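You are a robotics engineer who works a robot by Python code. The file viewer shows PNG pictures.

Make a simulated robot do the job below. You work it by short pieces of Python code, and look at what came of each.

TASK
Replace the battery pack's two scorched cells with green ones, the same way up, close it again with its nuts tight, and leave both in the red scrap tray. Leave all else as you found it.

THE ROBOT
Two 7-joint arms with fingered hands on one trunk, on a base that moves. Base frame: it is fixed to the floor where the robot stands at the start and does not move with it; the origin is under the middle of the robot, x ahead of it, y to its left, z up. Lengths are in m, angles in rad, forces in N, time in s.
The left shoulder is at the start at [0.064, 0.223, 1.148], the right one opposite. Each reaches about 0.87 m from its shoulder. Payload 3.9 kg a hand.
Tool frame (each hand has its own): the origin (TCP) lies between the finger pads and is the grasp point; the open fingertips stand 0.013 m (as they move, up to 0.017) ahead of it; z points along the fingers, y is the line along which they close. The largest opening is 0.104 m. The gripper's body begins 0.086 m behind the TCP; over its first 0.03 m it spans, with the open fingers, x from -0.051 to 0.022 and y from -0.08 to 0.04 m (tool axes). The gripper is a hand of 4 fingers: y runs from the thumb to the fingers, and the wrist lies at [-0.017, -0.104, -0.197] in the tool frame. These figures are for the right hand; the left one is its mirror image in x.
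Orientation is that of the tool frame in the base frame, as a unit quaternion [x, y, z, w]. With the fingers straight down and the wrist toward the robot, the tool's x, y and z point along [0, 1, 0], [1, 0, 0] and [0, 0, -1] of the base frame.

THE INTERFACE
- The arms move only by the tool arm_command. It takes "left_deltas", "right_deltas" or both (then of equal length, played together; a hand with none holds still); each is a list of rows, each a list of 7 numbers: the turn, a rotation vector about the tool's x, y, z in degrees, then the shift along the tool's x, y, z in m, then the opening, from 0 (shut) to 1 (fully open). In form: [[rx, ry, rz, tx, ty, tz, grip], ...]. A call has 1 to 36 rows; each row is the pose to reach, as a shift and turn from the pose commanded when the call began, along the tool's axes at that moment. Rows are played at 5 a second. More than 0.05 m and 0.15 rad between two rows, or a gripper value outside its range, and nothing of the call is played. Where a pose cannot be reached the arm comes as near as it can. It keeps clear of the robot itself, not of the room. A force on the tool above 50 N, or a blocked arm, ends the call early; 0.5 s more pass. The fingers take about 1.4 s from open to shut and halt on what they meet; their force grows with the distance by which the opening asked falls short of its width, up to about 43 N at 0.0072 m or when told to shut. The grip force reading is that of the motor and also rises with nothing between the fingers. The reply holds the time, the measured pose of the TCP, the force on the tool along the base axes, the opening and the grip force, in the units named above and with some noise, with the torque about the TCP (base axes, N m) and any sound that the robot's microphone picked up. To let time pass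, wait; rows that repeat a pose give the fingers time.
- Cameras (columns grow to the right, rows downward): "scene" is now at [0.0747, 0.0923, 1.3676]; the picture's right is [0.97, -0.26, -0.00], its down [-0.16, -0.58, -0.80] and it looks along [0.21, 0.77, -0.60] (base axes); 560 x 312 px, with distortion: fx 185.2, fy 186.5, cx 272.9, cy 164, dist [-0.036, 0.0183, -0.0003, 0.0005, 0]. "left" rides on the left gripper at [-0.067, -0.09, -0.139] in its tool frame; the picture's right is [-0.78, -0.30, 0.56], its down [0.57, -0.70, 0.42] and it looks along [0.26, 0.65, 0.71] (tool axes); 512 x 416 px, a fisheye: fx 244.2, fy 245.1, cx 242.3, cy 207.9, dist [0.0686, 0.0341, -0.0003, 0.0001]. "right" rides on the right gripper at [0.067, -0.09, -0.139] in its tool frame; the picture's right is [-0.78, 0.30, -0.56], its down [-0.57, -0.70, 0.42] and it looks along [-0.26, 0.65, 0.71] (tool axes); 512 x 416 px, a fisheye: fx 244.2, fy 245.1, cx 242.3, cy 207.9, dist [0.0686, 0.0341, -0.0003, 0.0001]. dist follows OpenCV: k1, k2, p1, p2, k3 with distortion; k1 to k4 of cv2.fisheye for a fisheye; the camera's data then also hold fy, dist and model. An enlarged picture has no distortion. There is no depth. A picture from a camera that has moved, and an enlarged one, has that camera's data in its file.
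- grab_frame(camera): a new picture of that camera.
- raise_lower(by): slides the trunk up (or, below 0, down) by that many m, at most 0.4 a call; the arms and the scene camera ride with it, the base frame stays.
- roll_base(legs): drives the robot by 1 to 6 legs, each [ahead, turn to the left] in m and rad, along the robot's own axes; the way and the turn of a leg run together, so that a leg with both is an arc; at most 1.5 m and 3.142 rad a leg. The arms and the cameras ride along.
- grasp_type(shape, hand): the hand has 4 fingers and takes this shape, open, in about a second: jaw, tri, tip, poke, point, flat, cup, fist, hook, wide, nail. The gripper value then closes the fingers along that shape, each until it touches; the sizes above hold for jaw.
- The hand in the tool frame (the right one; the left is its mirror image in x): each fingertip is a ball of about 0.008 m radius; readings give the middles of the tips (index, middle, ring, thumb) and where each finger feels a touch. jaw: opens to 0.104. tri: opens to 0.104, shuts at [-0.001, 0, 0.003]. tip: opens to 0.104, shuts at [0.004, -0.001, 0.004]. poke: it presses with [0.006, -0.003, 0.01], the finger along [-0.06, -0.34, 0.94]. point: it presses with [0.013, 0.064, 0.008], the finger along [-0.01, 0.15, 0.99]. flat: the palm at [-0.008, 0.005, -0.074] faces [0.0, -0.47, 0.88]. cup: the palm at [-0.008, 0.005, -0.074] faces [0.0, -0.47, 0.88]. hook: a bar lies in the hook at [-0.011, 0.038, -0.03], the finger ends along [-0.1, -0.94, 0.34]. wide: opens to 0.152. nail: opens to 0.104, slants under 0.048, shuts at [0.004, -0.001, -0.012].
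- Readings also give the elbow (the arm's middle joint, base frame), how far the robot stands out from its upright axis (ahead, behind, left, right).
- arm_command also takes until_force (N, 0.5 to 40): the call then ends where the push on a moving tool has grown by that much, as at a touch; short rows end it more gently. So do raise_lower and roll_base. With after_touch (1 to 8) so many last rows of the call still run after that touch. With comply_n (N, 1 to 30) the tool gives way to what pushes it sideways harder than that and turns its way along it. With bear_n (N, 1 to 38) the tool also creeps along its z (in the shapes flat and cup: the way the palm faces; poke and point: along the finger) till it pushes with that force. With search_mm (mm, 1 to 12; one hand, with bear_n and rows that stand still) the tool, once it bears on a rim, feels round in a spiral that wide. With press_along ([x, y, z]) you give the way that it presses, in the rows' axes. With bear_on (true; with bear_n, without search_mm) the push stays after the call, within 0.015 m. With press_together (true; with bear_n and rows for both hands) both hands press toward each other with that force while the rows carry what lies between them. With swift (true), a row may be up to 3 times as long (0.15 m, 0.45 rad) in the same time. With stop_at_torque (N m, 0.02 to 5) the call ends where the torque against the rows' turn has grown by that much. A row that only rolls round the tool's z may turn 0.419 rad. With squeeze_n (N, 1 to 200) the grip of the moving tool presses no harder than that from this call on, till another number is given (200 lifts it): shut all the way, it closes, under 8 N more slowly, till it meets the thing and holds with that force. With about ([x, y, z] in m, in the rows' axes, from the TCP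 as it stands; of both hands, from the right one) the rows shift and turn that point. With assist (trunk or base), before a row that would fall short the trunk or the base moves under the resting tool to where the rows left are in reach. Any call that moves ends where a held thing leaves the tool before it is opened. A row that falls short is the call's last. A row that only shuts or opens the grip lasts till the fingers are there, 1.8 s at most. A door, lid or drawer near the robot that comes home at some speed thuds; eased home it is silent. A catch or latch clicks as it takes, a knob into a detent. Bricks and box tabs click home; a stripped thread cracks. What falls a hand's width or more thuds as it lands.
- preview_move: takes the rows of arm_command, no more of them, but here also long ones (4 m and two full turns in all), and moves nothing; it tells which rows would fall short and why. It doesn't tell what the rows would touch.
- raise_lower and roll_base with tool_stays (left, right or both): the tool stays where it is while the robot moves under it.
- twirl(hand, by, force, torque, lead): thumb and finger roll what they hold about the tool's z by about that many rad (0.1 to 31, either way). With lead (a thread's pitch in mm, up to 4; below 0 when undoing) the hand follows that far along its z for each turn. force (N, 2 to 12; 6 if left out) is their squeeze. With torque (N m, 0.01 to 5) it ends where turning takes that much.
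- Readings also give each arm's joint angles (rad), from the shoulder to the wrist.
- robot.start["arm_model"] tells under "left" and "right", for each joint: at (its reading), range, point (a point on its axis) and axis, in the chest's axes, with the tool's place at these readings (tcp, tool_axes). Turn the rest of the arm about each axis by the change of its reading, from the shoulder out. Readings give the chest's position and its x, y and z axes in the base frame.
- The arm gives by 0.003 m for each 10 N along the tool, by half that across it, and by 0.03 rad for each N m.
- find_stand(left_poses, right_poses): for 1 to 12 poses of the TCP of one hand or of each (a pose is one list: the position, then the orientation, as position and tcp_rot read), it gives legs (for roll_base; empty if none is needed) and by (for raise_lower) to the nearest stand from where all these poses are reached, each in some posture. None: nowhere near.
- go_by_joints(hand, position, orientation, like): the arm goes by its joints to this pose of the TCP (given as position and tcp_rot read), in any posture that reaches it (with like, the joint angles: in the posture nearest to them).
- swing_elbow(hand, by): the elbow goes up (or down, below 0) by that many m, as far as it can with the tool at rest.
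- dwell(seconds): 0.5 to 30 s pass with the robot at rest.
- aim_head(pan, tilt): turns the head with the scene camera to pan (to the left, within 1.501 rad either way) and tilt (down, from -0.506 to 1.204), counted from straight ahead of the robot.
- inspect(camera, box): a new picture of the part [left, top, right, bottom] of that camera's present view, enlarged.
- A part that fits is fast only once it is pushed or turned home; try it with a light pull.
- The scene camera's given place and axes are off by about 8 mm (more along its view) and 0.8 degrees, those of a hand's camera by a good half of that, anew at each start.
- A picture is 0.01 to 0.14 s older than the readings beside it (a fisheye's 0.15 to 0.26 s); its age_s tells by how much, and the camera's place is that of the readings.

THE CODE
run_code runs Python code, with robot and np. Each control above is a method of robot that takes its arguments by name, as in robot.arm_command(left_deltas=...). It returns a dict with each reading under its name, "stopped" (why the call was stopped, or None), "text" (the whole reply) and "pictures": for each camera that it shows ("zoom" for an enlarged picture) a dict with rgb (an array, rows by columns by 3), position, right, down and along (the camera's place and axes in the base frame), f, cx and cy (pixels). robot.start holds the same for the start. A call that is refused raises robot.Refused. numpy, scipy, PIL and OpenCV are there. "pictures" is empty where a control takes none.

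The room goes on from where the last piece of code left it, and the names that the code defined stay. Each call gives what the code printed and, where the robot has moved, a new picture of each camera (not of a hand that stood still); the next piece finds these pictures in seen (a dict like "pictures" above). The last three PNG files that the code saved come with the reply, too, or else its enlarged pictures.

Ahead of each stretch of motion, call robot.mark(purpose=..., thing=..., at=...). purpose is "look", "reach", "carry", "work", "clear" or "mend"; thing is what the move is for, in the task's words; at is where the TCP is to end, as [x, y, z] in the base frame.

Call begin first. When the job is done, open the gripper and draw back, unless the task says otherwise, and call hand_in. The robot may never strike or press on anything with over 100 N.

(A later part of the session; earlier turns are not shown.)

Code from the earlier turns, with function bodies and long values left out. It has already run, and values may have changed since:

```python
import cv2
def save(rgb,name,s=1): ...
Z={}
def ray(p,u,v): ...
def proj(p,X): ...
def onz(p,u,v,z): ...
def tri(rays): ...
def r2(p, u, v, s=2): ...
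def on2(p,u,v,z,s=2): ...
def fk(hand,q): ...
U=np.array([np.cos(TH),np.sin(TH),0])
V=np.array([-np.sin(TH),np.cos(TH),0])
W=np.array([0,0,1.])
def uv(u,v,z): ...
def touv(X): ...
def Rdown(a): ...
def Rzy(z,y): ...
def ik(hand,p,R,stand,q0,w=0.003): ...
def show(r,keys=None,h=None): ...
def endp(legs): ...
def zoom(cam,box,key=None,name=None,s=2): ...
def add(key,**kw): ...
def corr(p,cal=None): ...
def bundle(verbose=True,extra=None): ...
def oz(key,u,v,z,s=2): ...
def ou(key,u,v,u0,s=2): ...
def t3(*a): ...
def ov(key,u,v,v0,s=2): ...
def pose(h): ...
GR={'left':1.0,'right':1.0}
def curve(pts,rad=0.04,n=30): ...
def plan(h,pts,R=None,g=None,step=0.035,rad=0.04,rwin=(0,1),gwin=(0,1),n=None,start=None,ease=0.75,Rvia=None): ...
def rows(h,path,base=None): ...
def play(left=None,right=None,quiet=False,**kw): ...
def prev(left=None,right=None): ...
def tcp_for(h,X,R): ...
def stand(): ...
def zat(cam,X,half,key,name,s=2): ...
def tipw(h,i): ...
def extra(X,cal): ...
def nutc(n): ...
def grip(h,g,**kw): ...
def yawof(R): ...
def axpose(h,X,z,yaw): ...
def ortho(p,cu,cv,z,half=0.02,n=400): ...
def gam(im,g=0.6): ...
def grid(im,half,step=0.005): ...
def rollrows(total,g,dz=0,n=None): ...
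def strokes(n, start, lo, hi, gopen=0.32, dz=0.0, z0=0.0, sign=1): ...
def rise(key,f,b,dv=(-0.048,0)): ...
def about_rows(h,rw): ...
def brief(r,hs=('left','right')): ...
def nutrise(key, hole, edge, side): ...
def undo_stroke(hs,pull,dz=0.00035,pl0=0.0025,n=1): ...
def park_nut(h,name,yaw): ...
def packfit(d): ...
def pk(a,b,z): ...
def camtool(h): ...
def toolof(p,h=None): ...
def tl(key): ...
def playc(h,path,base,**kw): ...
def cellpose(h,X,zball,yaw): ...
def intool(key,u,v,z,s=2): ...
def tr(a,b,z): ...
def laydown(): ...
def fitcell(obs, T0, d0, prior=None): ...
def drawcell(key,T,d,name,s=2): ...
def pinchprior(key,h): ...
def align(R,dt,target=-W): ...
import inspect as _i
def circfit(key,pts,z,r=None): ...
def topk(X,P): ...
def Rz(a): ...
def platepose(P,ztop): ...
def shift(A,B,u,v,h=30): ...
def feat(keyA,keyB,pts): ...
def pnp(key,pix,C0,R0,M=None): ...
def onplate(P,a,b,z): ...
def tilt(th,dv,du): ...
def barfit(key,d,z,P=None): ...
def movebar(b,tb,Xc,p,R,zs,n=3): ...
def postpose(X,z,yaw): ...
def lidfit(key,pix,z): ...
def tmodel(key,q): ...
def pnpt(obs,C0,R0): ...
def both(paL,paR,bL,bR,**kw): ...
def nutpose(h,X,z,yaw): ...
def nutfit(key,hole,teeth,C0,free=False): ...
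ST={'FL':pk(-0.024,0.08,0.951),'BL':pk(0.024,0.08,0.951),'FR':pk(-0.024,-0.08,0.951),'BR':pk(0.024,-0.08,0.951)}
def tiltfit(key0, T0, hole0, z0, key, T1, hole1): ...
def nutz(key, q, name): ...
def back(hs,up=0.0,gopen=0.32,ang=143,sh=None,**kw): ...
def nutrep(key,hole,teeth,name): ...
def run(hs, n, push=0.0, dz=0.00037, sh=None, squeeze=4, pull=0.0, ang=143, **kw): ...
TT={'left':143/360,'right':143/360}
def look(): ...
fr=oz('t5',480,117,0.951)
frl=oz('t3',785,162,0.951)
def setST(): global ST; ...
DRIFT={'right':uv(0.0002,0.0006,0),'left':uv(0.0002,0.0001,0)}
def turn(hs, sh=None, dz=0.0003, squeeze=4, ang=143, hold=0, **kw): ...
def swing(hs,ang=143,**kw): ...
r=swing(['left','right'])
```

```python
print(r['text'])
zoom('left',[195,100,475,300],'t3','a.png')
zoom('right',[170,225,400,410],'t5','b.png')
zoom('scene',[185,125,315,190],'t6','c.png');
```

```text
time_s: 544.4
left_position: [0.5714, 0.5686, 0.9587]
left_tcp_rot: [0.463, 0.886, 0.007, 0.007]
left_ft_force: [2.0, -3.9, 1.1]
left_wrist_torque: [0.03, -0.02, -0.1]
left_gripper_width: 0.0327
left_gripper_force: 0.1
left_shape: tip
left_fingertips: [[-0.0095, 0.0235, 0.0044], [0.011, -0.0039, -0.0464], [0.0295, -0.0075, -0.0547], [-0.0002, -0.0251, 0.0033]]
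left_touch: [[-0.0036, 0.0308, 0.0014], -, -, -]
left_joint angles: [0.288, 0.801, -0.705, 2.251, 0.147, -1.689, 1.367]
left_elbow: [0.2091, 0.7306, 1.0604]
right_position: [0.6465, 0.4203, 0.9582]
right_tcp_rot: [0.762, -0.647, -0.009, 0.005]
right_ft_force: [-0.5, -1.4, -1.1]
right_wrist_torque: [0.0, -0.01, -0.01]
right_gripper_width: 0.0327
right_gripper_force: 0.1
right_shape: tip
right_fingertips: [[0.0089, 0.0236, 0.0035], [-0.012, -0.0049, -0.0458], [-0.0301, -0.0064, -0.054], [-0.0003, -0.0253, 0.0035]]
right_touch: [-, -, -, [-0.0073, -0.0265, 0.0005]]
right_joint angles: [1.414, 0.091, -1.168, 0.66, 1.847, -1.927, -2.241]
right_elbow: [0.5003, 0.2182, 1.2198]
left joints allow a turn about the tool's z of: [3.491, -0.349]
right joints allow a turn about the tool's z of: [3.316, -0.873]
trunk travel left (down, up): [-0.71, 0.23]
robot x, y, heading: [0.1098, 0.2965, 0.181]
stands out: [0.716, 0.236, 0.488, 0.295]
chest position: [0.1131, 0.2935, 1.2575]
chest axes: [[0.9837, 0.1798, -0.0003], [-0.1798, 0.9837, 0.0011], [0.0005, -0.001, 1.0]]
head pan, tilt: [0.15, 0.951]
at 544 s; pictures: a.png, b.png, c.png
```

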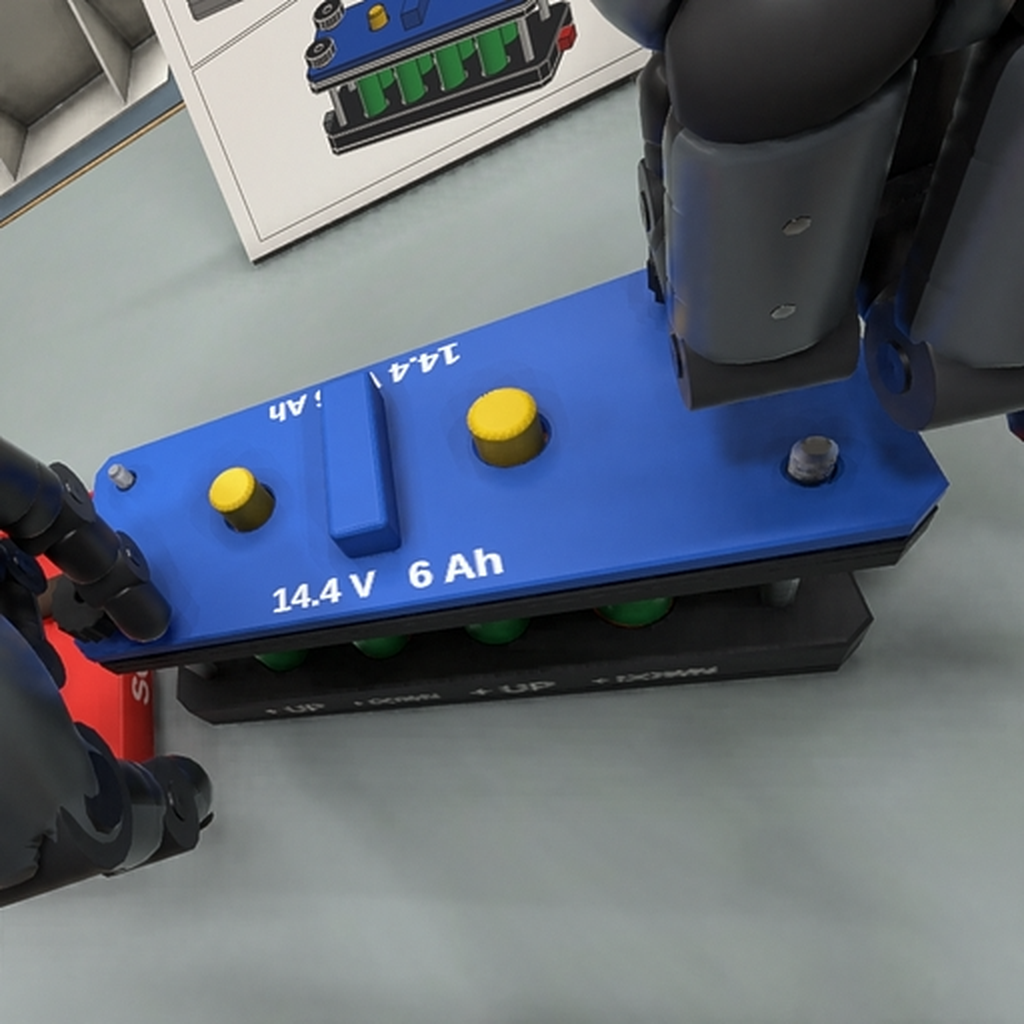

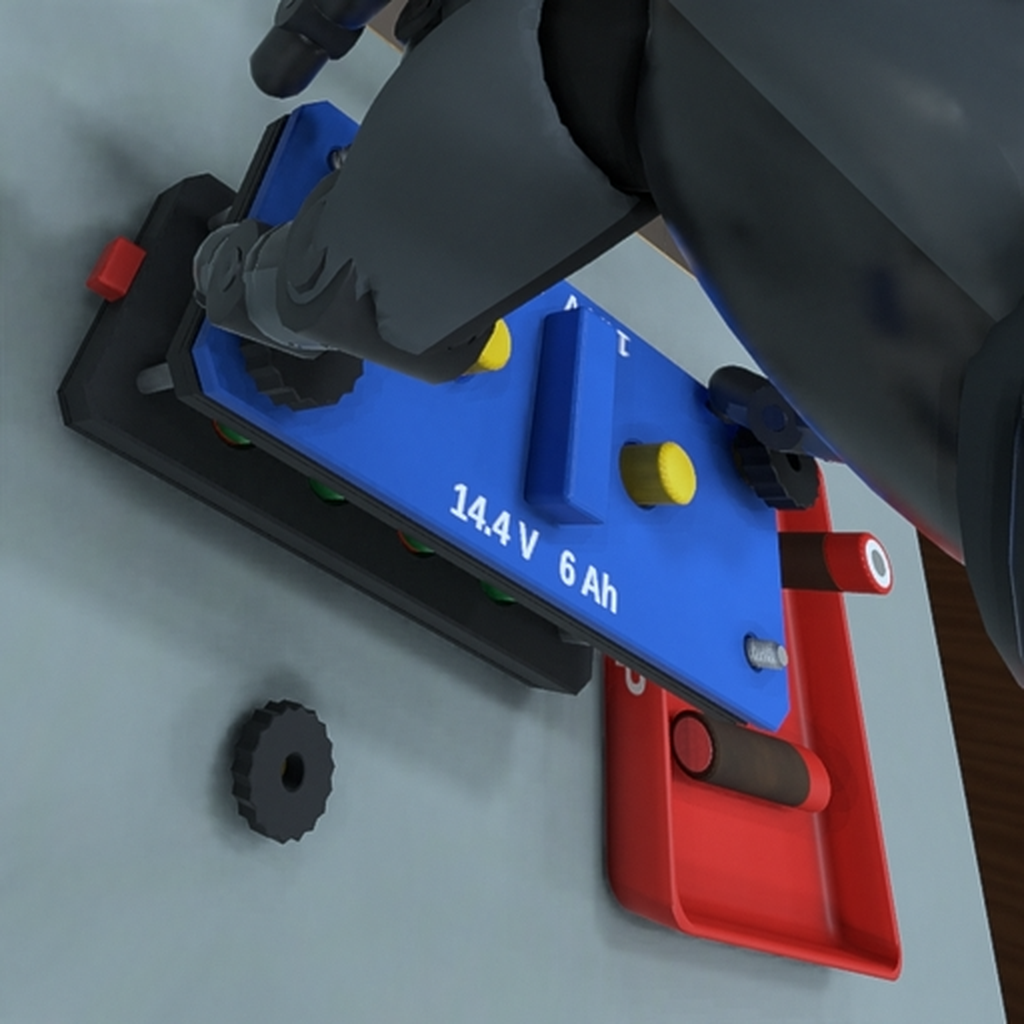

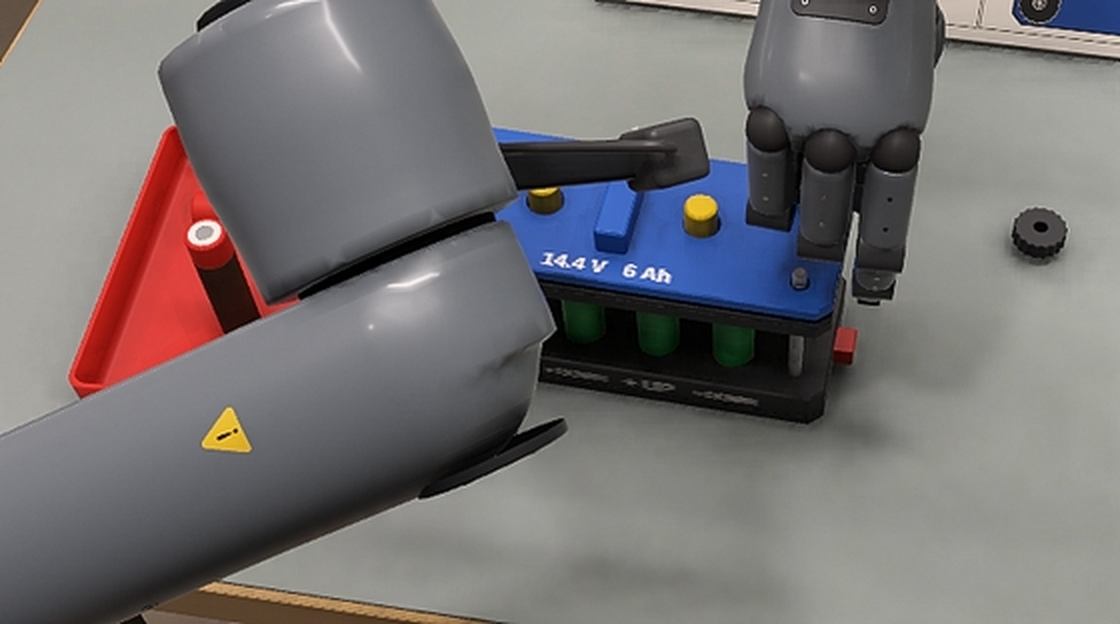

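```python
print('FR',oz('t3',815,445,0.951),oz('t4',872,352,0.951),'BL',oz('t3',114,469,0.951),oz('t5',783,656,0.951))
print('posts',oz('t3',232,489,0.9548),oz('t3',502,411,0.9548),oz('t4',655,211,0.9548),oz('t5',677,473,0.9548))
print('FL nut',t3(('t5',797,464),('t1',172,108)))
PKn,e=packfit({'FR':oz('t3',815,445,0.951),'BL':oz('t3',114,469,0.951)});print(PKn,e)
print('standing cell',oz('t6',204,233,0.927),oz('t5',877,564,0.927),'tray corner',oz('t6',72,380,0.8835),oz('t6',168,129,0.8835))
print('nuts parked',oz('t5',293,771,0.8735),oz('t6',1040,227,0.8735))
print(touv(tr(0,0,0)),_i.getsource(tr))
for k in ['m0','m1','m2','m3','r3','r4','l4','r5','s6','s5','l1','r1','r2']: print(k,Z[k]['cam'] if 'cam' in Z[k] else None)
```

```text
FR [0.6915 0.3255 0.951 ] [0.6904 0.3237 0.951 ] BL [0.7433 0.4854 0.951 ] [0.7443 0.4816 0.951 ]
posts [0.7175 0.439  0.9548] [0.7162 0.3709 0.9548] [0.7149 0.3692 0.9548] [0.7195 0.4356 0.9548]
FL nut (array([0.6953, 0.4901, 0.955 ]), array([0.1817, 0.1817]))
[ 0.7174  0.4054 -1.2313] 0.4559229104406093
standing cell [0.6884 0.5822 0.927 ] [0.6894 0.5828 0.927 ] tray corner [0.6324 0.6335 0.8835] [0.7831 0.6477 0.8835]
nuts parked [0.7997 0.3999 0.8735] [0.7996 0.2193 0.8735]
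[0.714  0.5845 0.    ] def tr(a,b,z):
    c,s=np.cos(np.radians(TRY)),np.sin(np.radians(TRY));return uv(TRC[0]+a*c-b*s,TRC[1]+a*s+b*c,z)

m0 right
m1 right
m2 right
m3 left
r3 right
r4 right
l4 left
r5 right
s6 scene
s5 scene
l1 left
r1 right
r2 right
at 544 s; pictures: none, as the robot has not moved
```

```python
PK=np.array([0.7172,0.4042,-1.2]);setST()
AXT={'right':np.array([-0.0018,0.0008,0]),'left':np.array([0.0018,0.0008,0])}
pL,RL=pose('left');pR,RR=pose('right')
ptR,RtR=nutpose('right',ST['BR'],0.988,149);ptL,RtL=nutpose('left',ST['FL'],0.988,-6)
robot.mark(purpose='mend',thing='nuts',at=list(ptR-W*0.03))
paL=plan('left',[pL+uv(0,-0.003,0.006),pL+uv(0,-0.003,0.026),ptL],RtL,0.4,n=9,rad=0.01,rwin=(0.35,1),gwin=(0.5,1))
paR=plan('right',[pR+uv(-0.001,-0.002,0.006),pR+uv(-0.001,-0.002,0.026),ptR],RtR,0.4,n=9,rad=0.01,rwin=(0.35,1),gwin=(0.5,1))
r=both(paL,paR,(pL,RL),(pR,RR))
if not r['stopped']:
    r=robot.grasp_type(shape='tri',hand='left');r=robot.grasp_type(shape='tri',hand='right');brief(r);GR['left']=GR['right']=1.0
look()
```

```text
547.5 left axis [0.6947 0.4867 0.988 ] yaw -6.3 F [0.9, -0.1, 0.1]  T [-0.02, -0.01, 0.0] w 0.0414 gf 0.1 tips [-0.0092, 0.0266, 0.0044] [-0.0001, -0.029, 0.002]
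547.5 right axis [0.7388 0.3236 0.988 ] yaw 149.5 F [-0.4, 0.3, -0.1]  T [0.0, 0.02, -0.01] w 0.04 gf 0.1 tips [0.0092, 0.0274, 0.0036] [-0.0003, -0.0296, 0.003]
549.3 left axis [0.6947 0.4869 0.988 ] yaw -6.3 F [0.5, 0.3, 0.2]  T [0.01, -0.02, -0.02] w 0.1039 gf 0.0 tips [-0.0117, 0.0596, 0.003] [-0.0004, -0.0594, 0.0012]
549.3 right axis [0.7387 0.3237 0.9879] yaw 149.5 F [0.4, -0.2, 0.1]  T [0.01, 0.03, -0.03] w 0.0991 gf 0.0 tips [0.0122, 0.058, 0.0023] [0.0004, -0.0595, 0.0004]
(array([0.7387, 0.3216, 0.9878]), np.float64(149.57713078820268), array([ 0.0041, -0.0082, -1.    ]))
(array([0.6934, 0.4848, 0.9877]), np.float64(-6.123123048549159), array([-0.0073,  0.0023, -1.    ]))
at 549 s; pictures: scene, right, left, a.png, b.png, c.png
```

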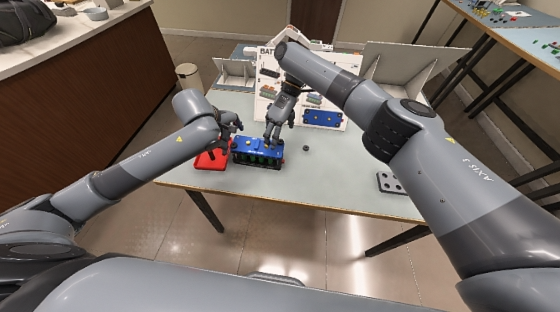

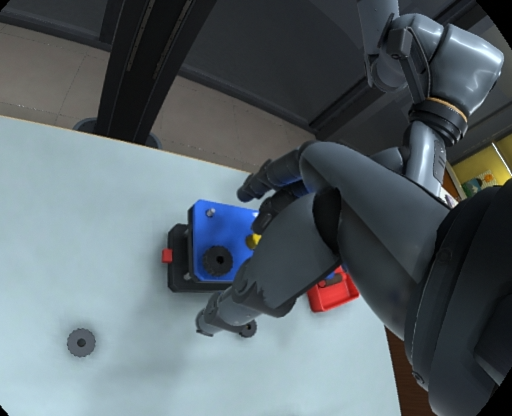

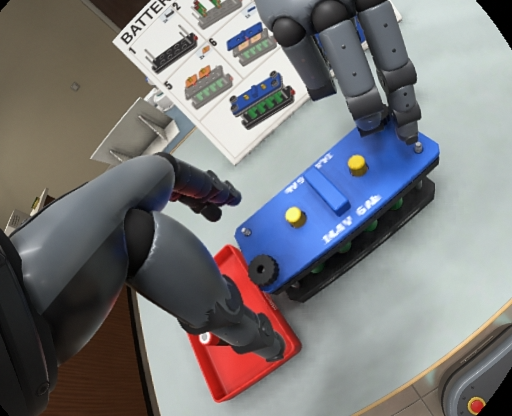

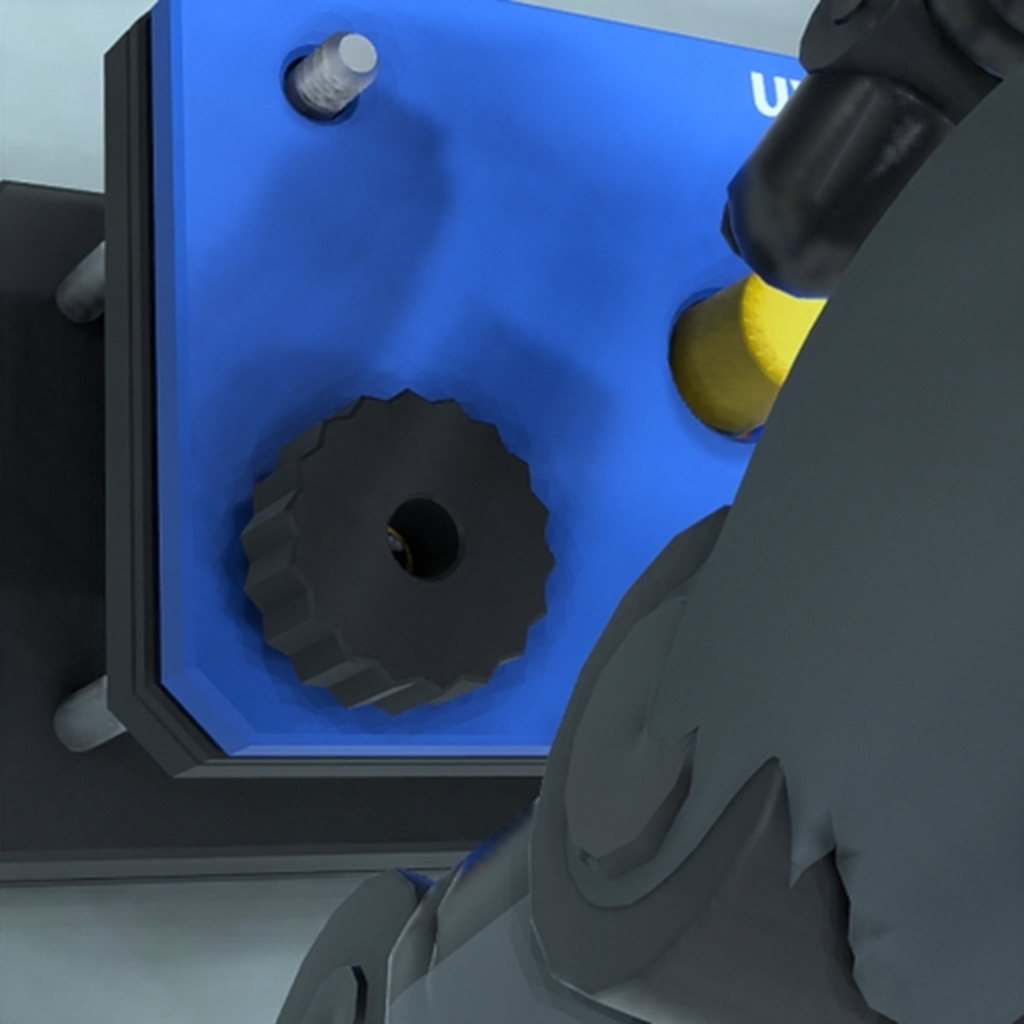

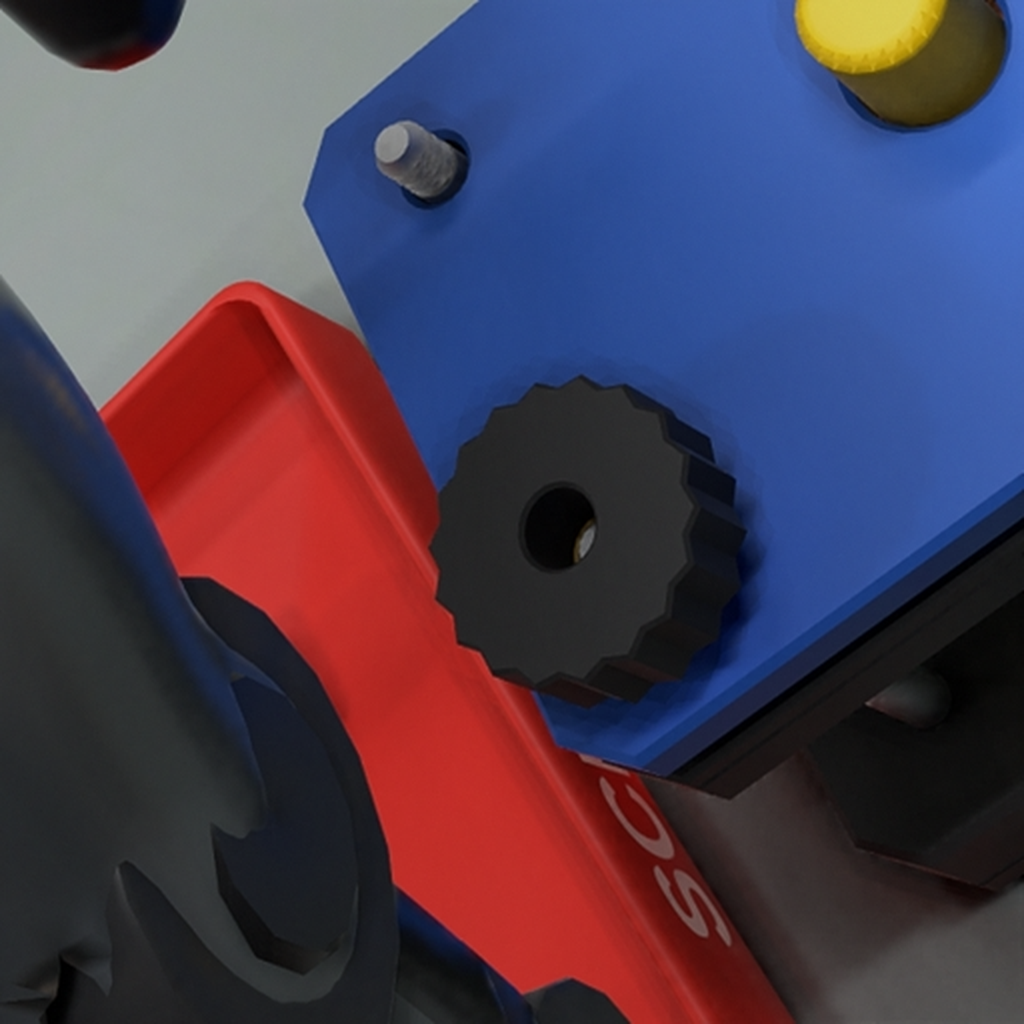

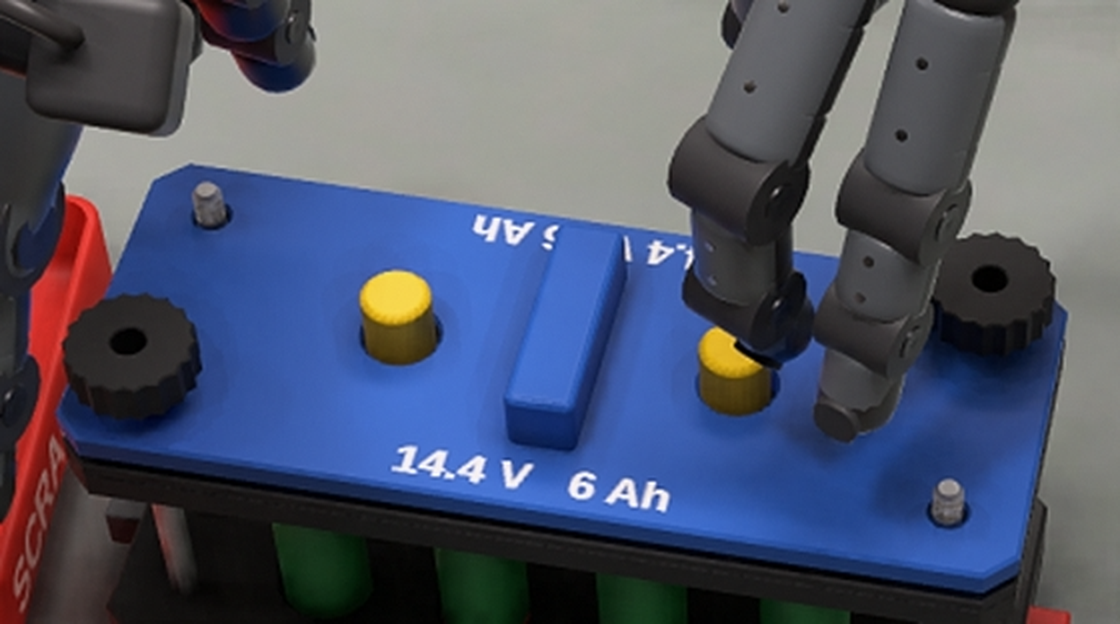

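```python
PKn,e=packfit({'FR':oz('t4',949,487,0.951),'BL':oz('t4',205,189,0.951)});print(PKn,e);PK=PKn;setST()
print('scene',nutz('t4',(128,341),'FL'),nutz('t4',(991,278),'BR'))
def relz(key,tip,hole,ang):
    t=oz(key,*tip,0.951);tgt=uv(*t)+0.048*(np.cos(np.radians(ang))*U+np.sin(np.radians(ang))*V)
    o,d=r2(corr(Z[key]),*hole);s=((tgt[:2]-o[:2])@d[:2])/(d[:2]@d[:2]);X=o+d*s;return round(X[2],4),round(np.linalg.norm(X[:2]-tgt[:2])*1000,2)
print('hand',relz('t2',(357,53),(426,537),PK[2]),relz('t1',(392,144),(558,527),PK[2]+180))
save(Z['s5']['rgb'],'a.png',2);save(Z['s6']['rgb'],'b.png',2);save(Z['l4']['rgb'],'c.png',2)
```

```text
[ 0.7163  0.4032 -1.3614] 0.09517346887788491
scene (np.float64(0.958), np.float64(0.01)) (np.float64(0.9579), np.float64(0.18))
hand (np.float64(0.9579), np.float64(0.01)) (np.float64(0.9583), np.float64(0.08))
at 549 s; pictures: a.png, b.png, c.png
```

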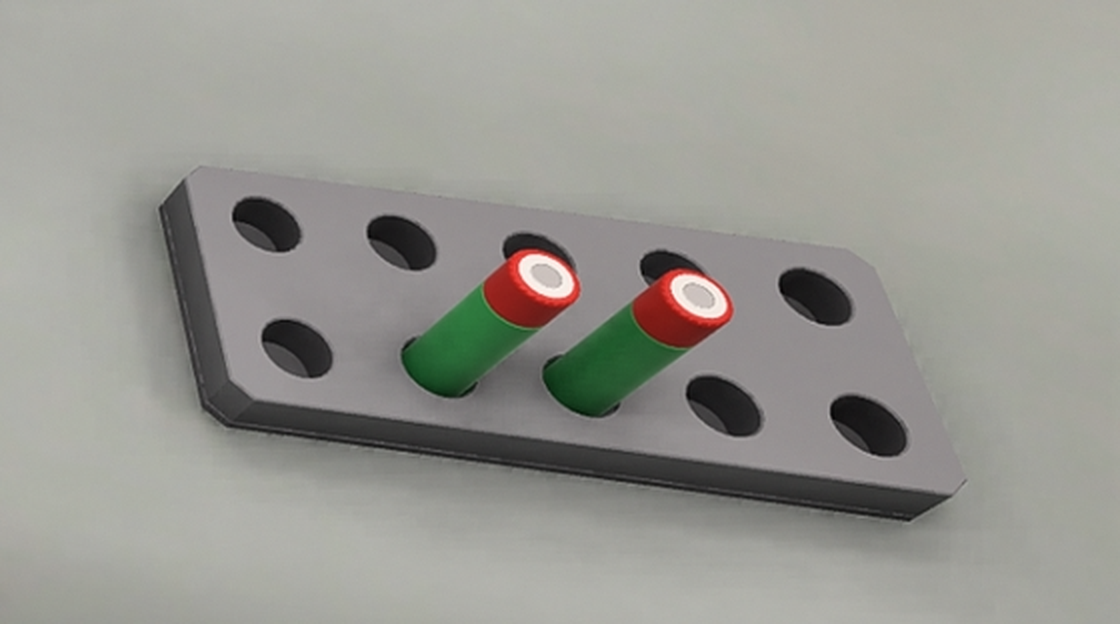

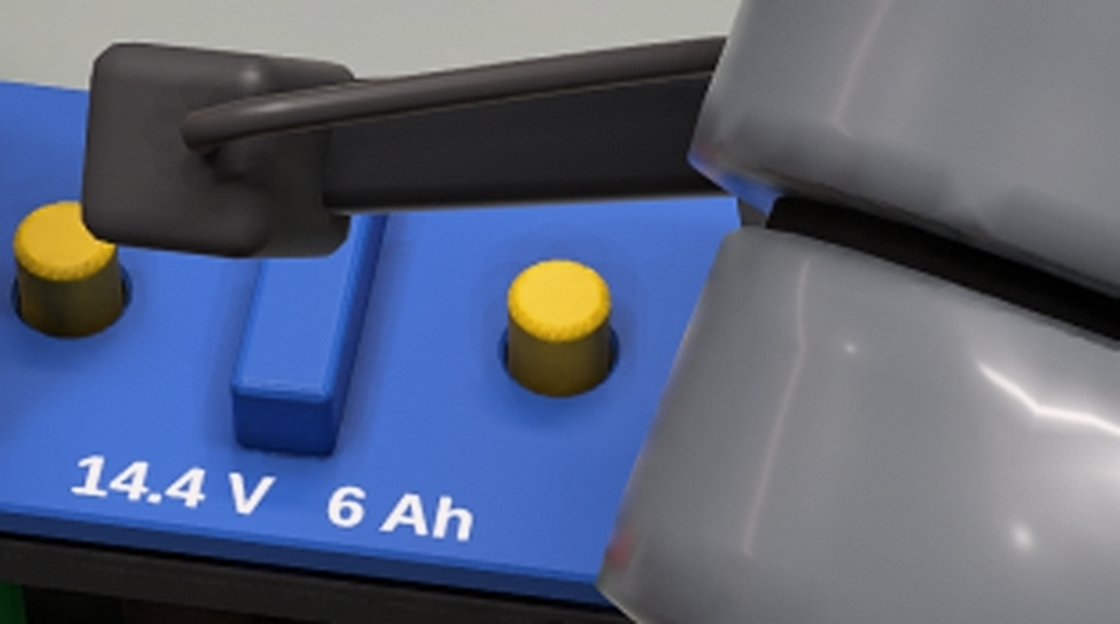

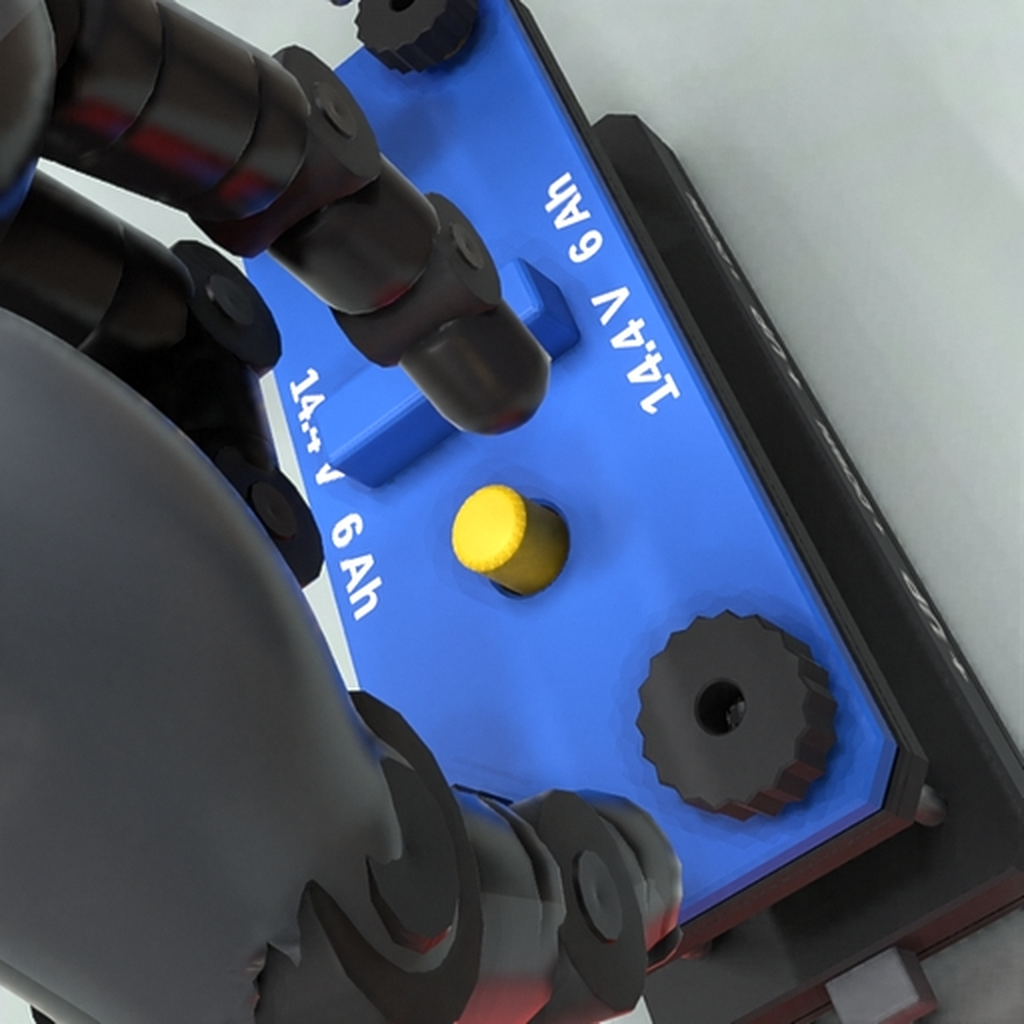

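```python
def crop(key,u,v,h,name,k=8):
    im=np.asarray(Z[key]['rgb']).astype(np.uint8);u//=2;v//=2
    c=cv2.resize(gam(im[v-h:v+h,u-h:u+h],0.55),None,fx=k,fy=k,interpolation=cv2.INTER_CUBIC);save(c,name);return (u-h,v-h,k)
c1=crop('l4',720,706,30,'a.png',12);c2=crop('t1',558,527,45,'b.png',8)
save(Z['r4']['rgb'],'c.png',2)
for key,q in(('l4',(720,706)),('t1',(558,527))):
    o,d=r2(corr(Z[key]),*q);print(key,np.degrees(np.arccos(-d[2])))
```

```text
l4 29.796286712115393
t1 33.419578741526344
at 549 s; pictures: a.png, b.png, c.png
```

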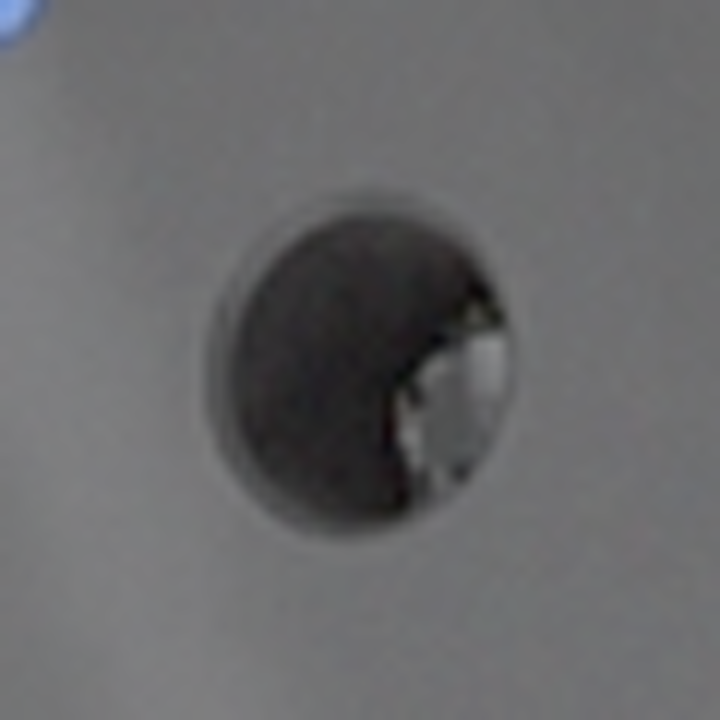

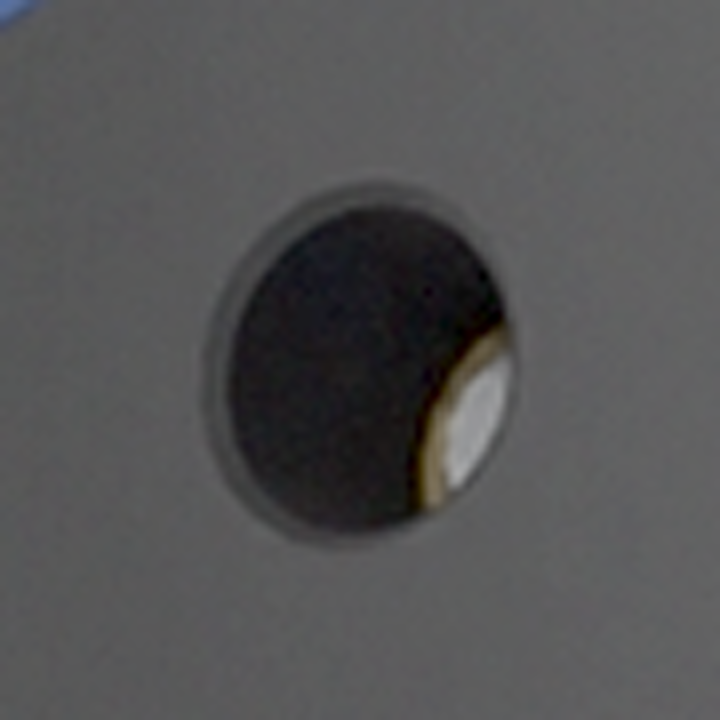

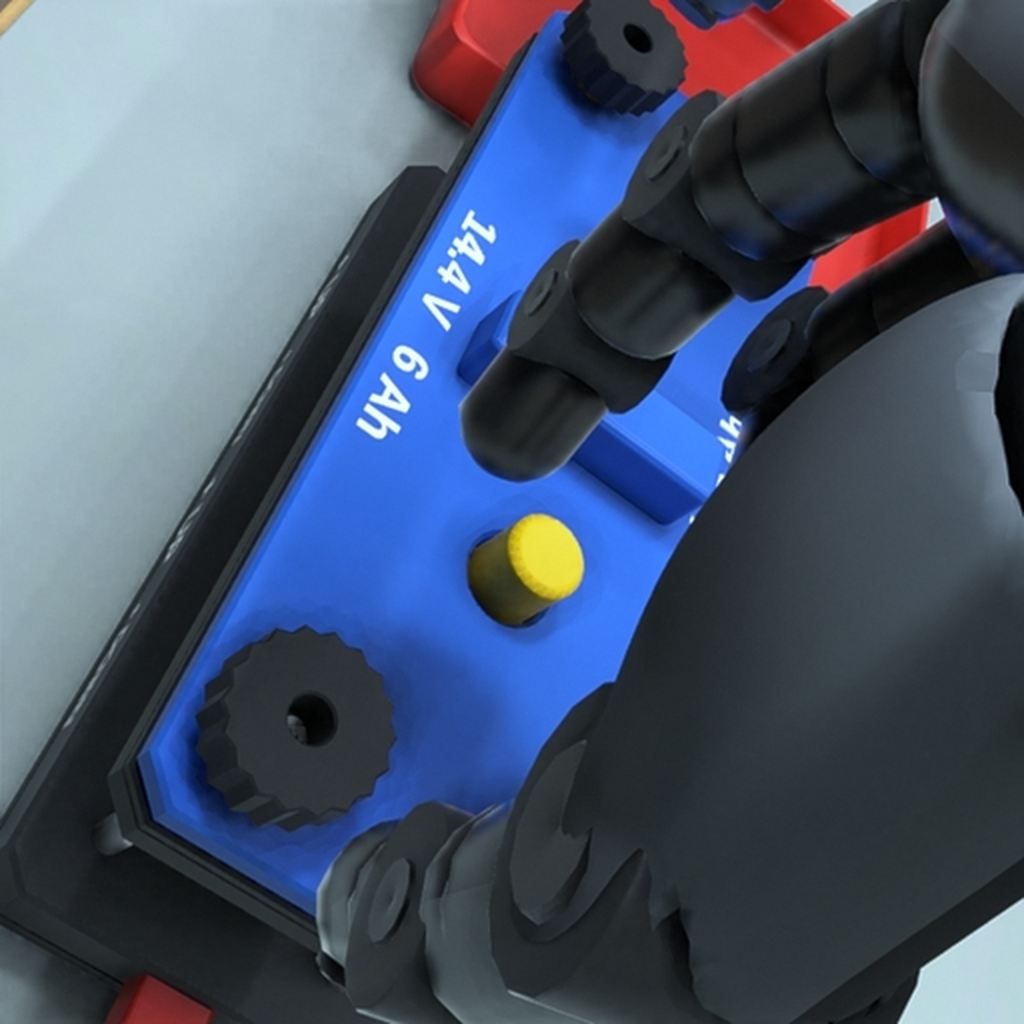

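```python
NR=uv(*oz('t2',426,537,0.958));NL=uv(*oz('t1',558,527,0.958));print(touv(NR),touv(NL))
bR=toolof(Z['t2'])+(1.0,);bL=toolof(Z['t1'])+(1.0,)
ptR,RtR=nutpose('right',NR,0.9660,149);ptL,RtL=nutpose('left',NL,0.9660,-6)
robot.mark(purpose='mend',thing='nuts',at=list(ptR-W*0.0075))
paR=plan('right',[ptR+W*0.014,ptR],RtR,0.33,n=7,rad=0.005,gwin=(0,0.35),start=bR)
paL=plan('left',[ptL+W*0.014,ptL],RtL,0.33,n=7,rad=0.005,gwin=(0,0.35),start=bL)
r=both(paL,paR,bL,bR);print(r['left_fingertips'],r['right_fingertips'],r.get('left_touch'),r.get('right_touch'))
look()
```

```text
[0.7392 0.3218 0.958 ] [0.6949 0.485  0.958 ]
551.2 left axis [0.6941 0.4851 0.9626] yaw -6.3 F [-0.4, 0.3, 0.6]  T [0.01, -0.01, -0.01] w 0.034 gf 0.1 tips [-0.0092, 0.0228, 0.0042] [-0.0007, -0.0247, 0.0026]
551.2 right axis [0.7393 0.3237 0.9673] yaw 148.7 F [1.1, -0.4, 0.5]  T [0.0, -0.01, 0.03] w 0.0341 gf 0.0 tips [0.0093, 0.0254, 0.0043] [-0.0005, -0.0259, 0.0035]
[[-0.0092, 0.0228, 0.0042], [0.0112, 0.0238, 0.0036], [0.0297, -0.0072, -0.0561], [-0.0007, -0.0247, 0.0026]] [[0.0093, 0.0254, 0.0043], [-0.0115, 0.0259, 0.0032], [-0.0301, -0.0064, -0.054], [-0.0005, -0.0259, 0.0035]] None None
(array([0.7391, 0.321 , 0.9661]), np.float64(148.70876771084383), array([-0.001 , -0.0015, -1.    ]))
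(array([0.6933, 0.4831, 0.9639]), np.float64(-6.2307295151353275), array([-0.0045,  0.0004, -1.    ]))
at 551 s; pictures: scene, right, left, a.png, b.png, c.png
```

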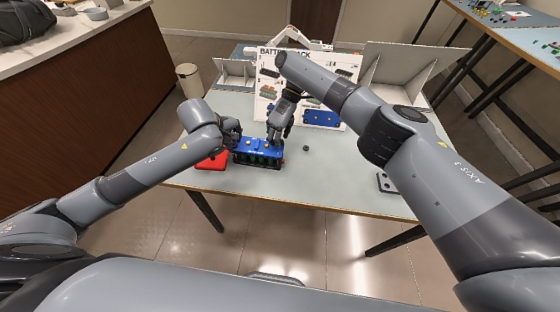

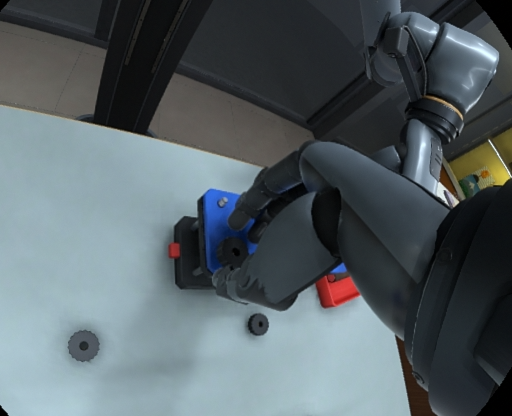

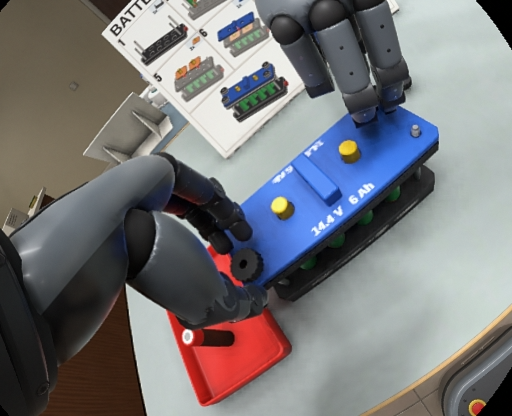

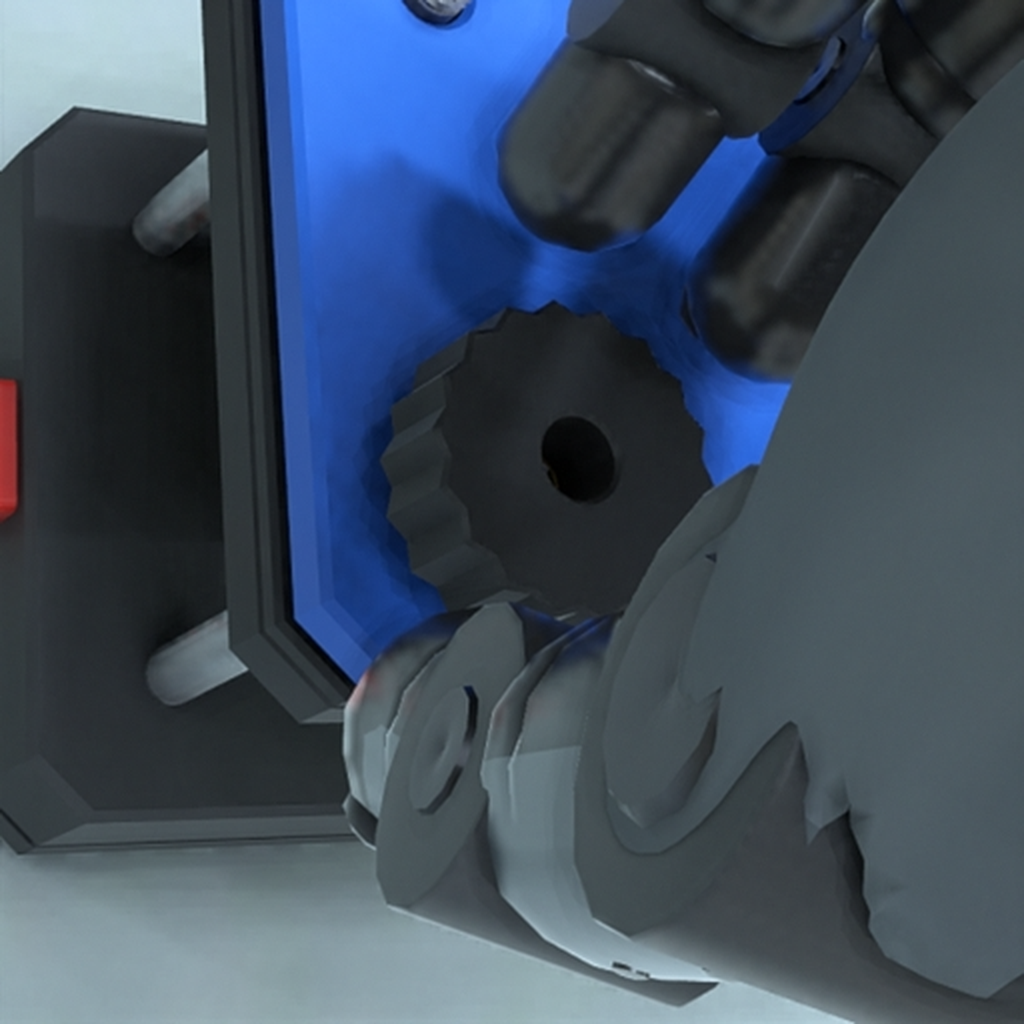

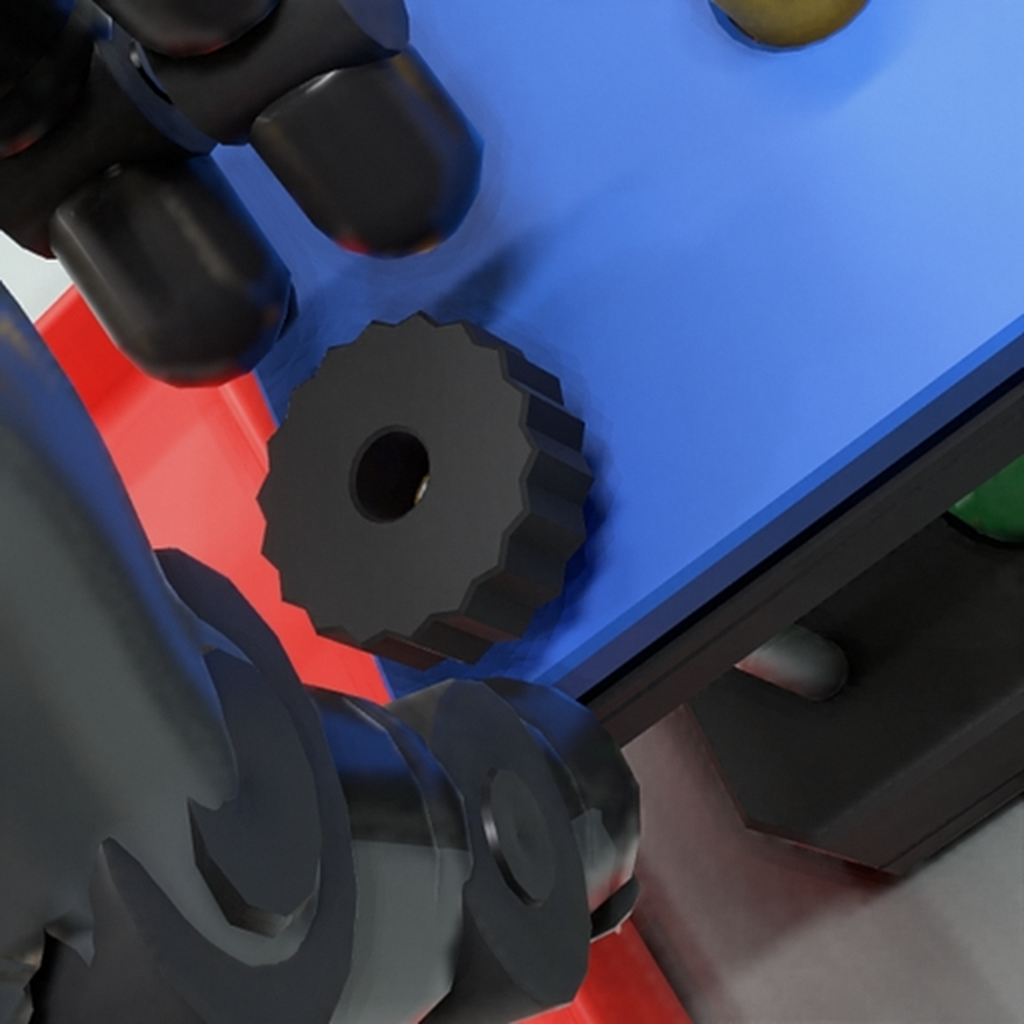

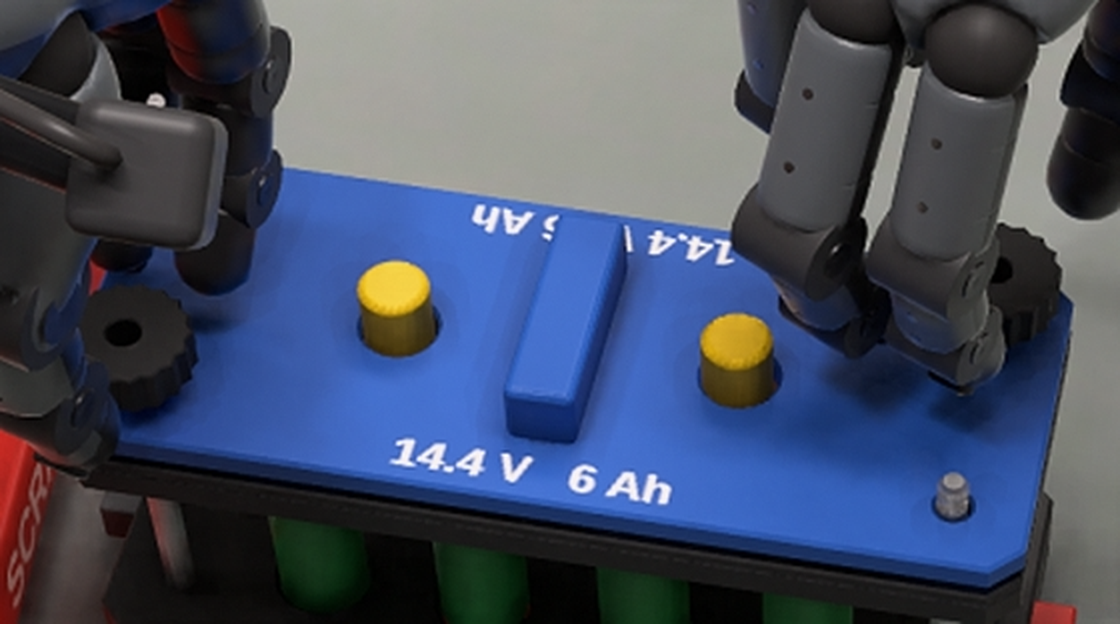

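```python
def raytool(key,q,zt):
    p,R=toolof(Z[key]);o,d=r2(corr(Z[key]),*q);o=R.T@(o-p);d=R.T@d;return o+d*(zt-o[2])/d[2]
nR=raytool('t2',(582,459),0.9666-0.958);nL=raytool('t1',(390,473),0.9635-0.958);print(nR,nL)
sR=nR-AXT['right']-[0,0,0.0003];sL=nL-AXT['left']-[0,0,0.0003]
a={h+'_deltas':[[0,0,0]+list(s*[1,1,0.5])+[0.31],[0,0,0]+list(s)+[0.30],[0,0,0]+list(s)+[0]] for h,s in(('left',sL),('right',sR))}
r=robot.arm_command(**a,squeeze_n=5);brief(r);GR['left']=GR['right']=0;print(r['left_fingertips'],r['right_fingertips'],r.get('left_touch'),r.get('right_touch'),sep='\n')
look()
```

```text
[-0.0019  0.0014  0.0086] [0.0013 0.0001 0.0055]
553.1 left axis [0.6933 0.4853 0.9586] yaw -6.3 F [1.1, 0.1, 0.2]  T [0.01, -0.02, 0.03] w 0.0208 gf 3.3 tips [-0.0082, 0.0181, 0.0045] [-0.0001, -0.0179, 0.0034]
553.1 right axis [0.7388 0.3227 0.9595] yaw 148.7 F [-2.5, 0.2, -0.1]  T [0.0, 0.02, 0.01] w 0.0179 gf 4.8 tips [0.0082, 0.0162, 0.0037] [-0.0002, -0.0186, 0.0032]
[[-0.0082, 0.0181, 0.0045], [0.0117, 0.0192, 0.0044], [0.0297, -0.0072, -0.0561], [-0.0001, -0.0179, 0.0034]]
[[0.0082, 0.0162, 0.0037], [-0.0111, 0.0154, 0.0041], [-0.0293, -0.0078, -0.0563], [-0.0002, -0.0186, 0.0032]]
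[[-0.0041, 0.0134, 0.0034], [0.0067, 0.0142, 0.004], None, [0.0007, -0.0105, 0.0029]]
[[0.0057, 0.0099, 0.0045], [-0.0084, 0.0113, 0.0044], None, [-0.002, -0.0127, 0.003]]
(array([0.7386, 0.3212, 0.9584]), np.float64(148.6353776486438), array([-0.0011, -0.0025, -1.    ]))
(array([0.6934, 0.4825, 0.9599]), np.float64(-6.239149696039441), array([-0.0057, -0.0009, -1.    ]))
at 553 s; pictures: scene, right, left, a.png, b.png, c.png
```

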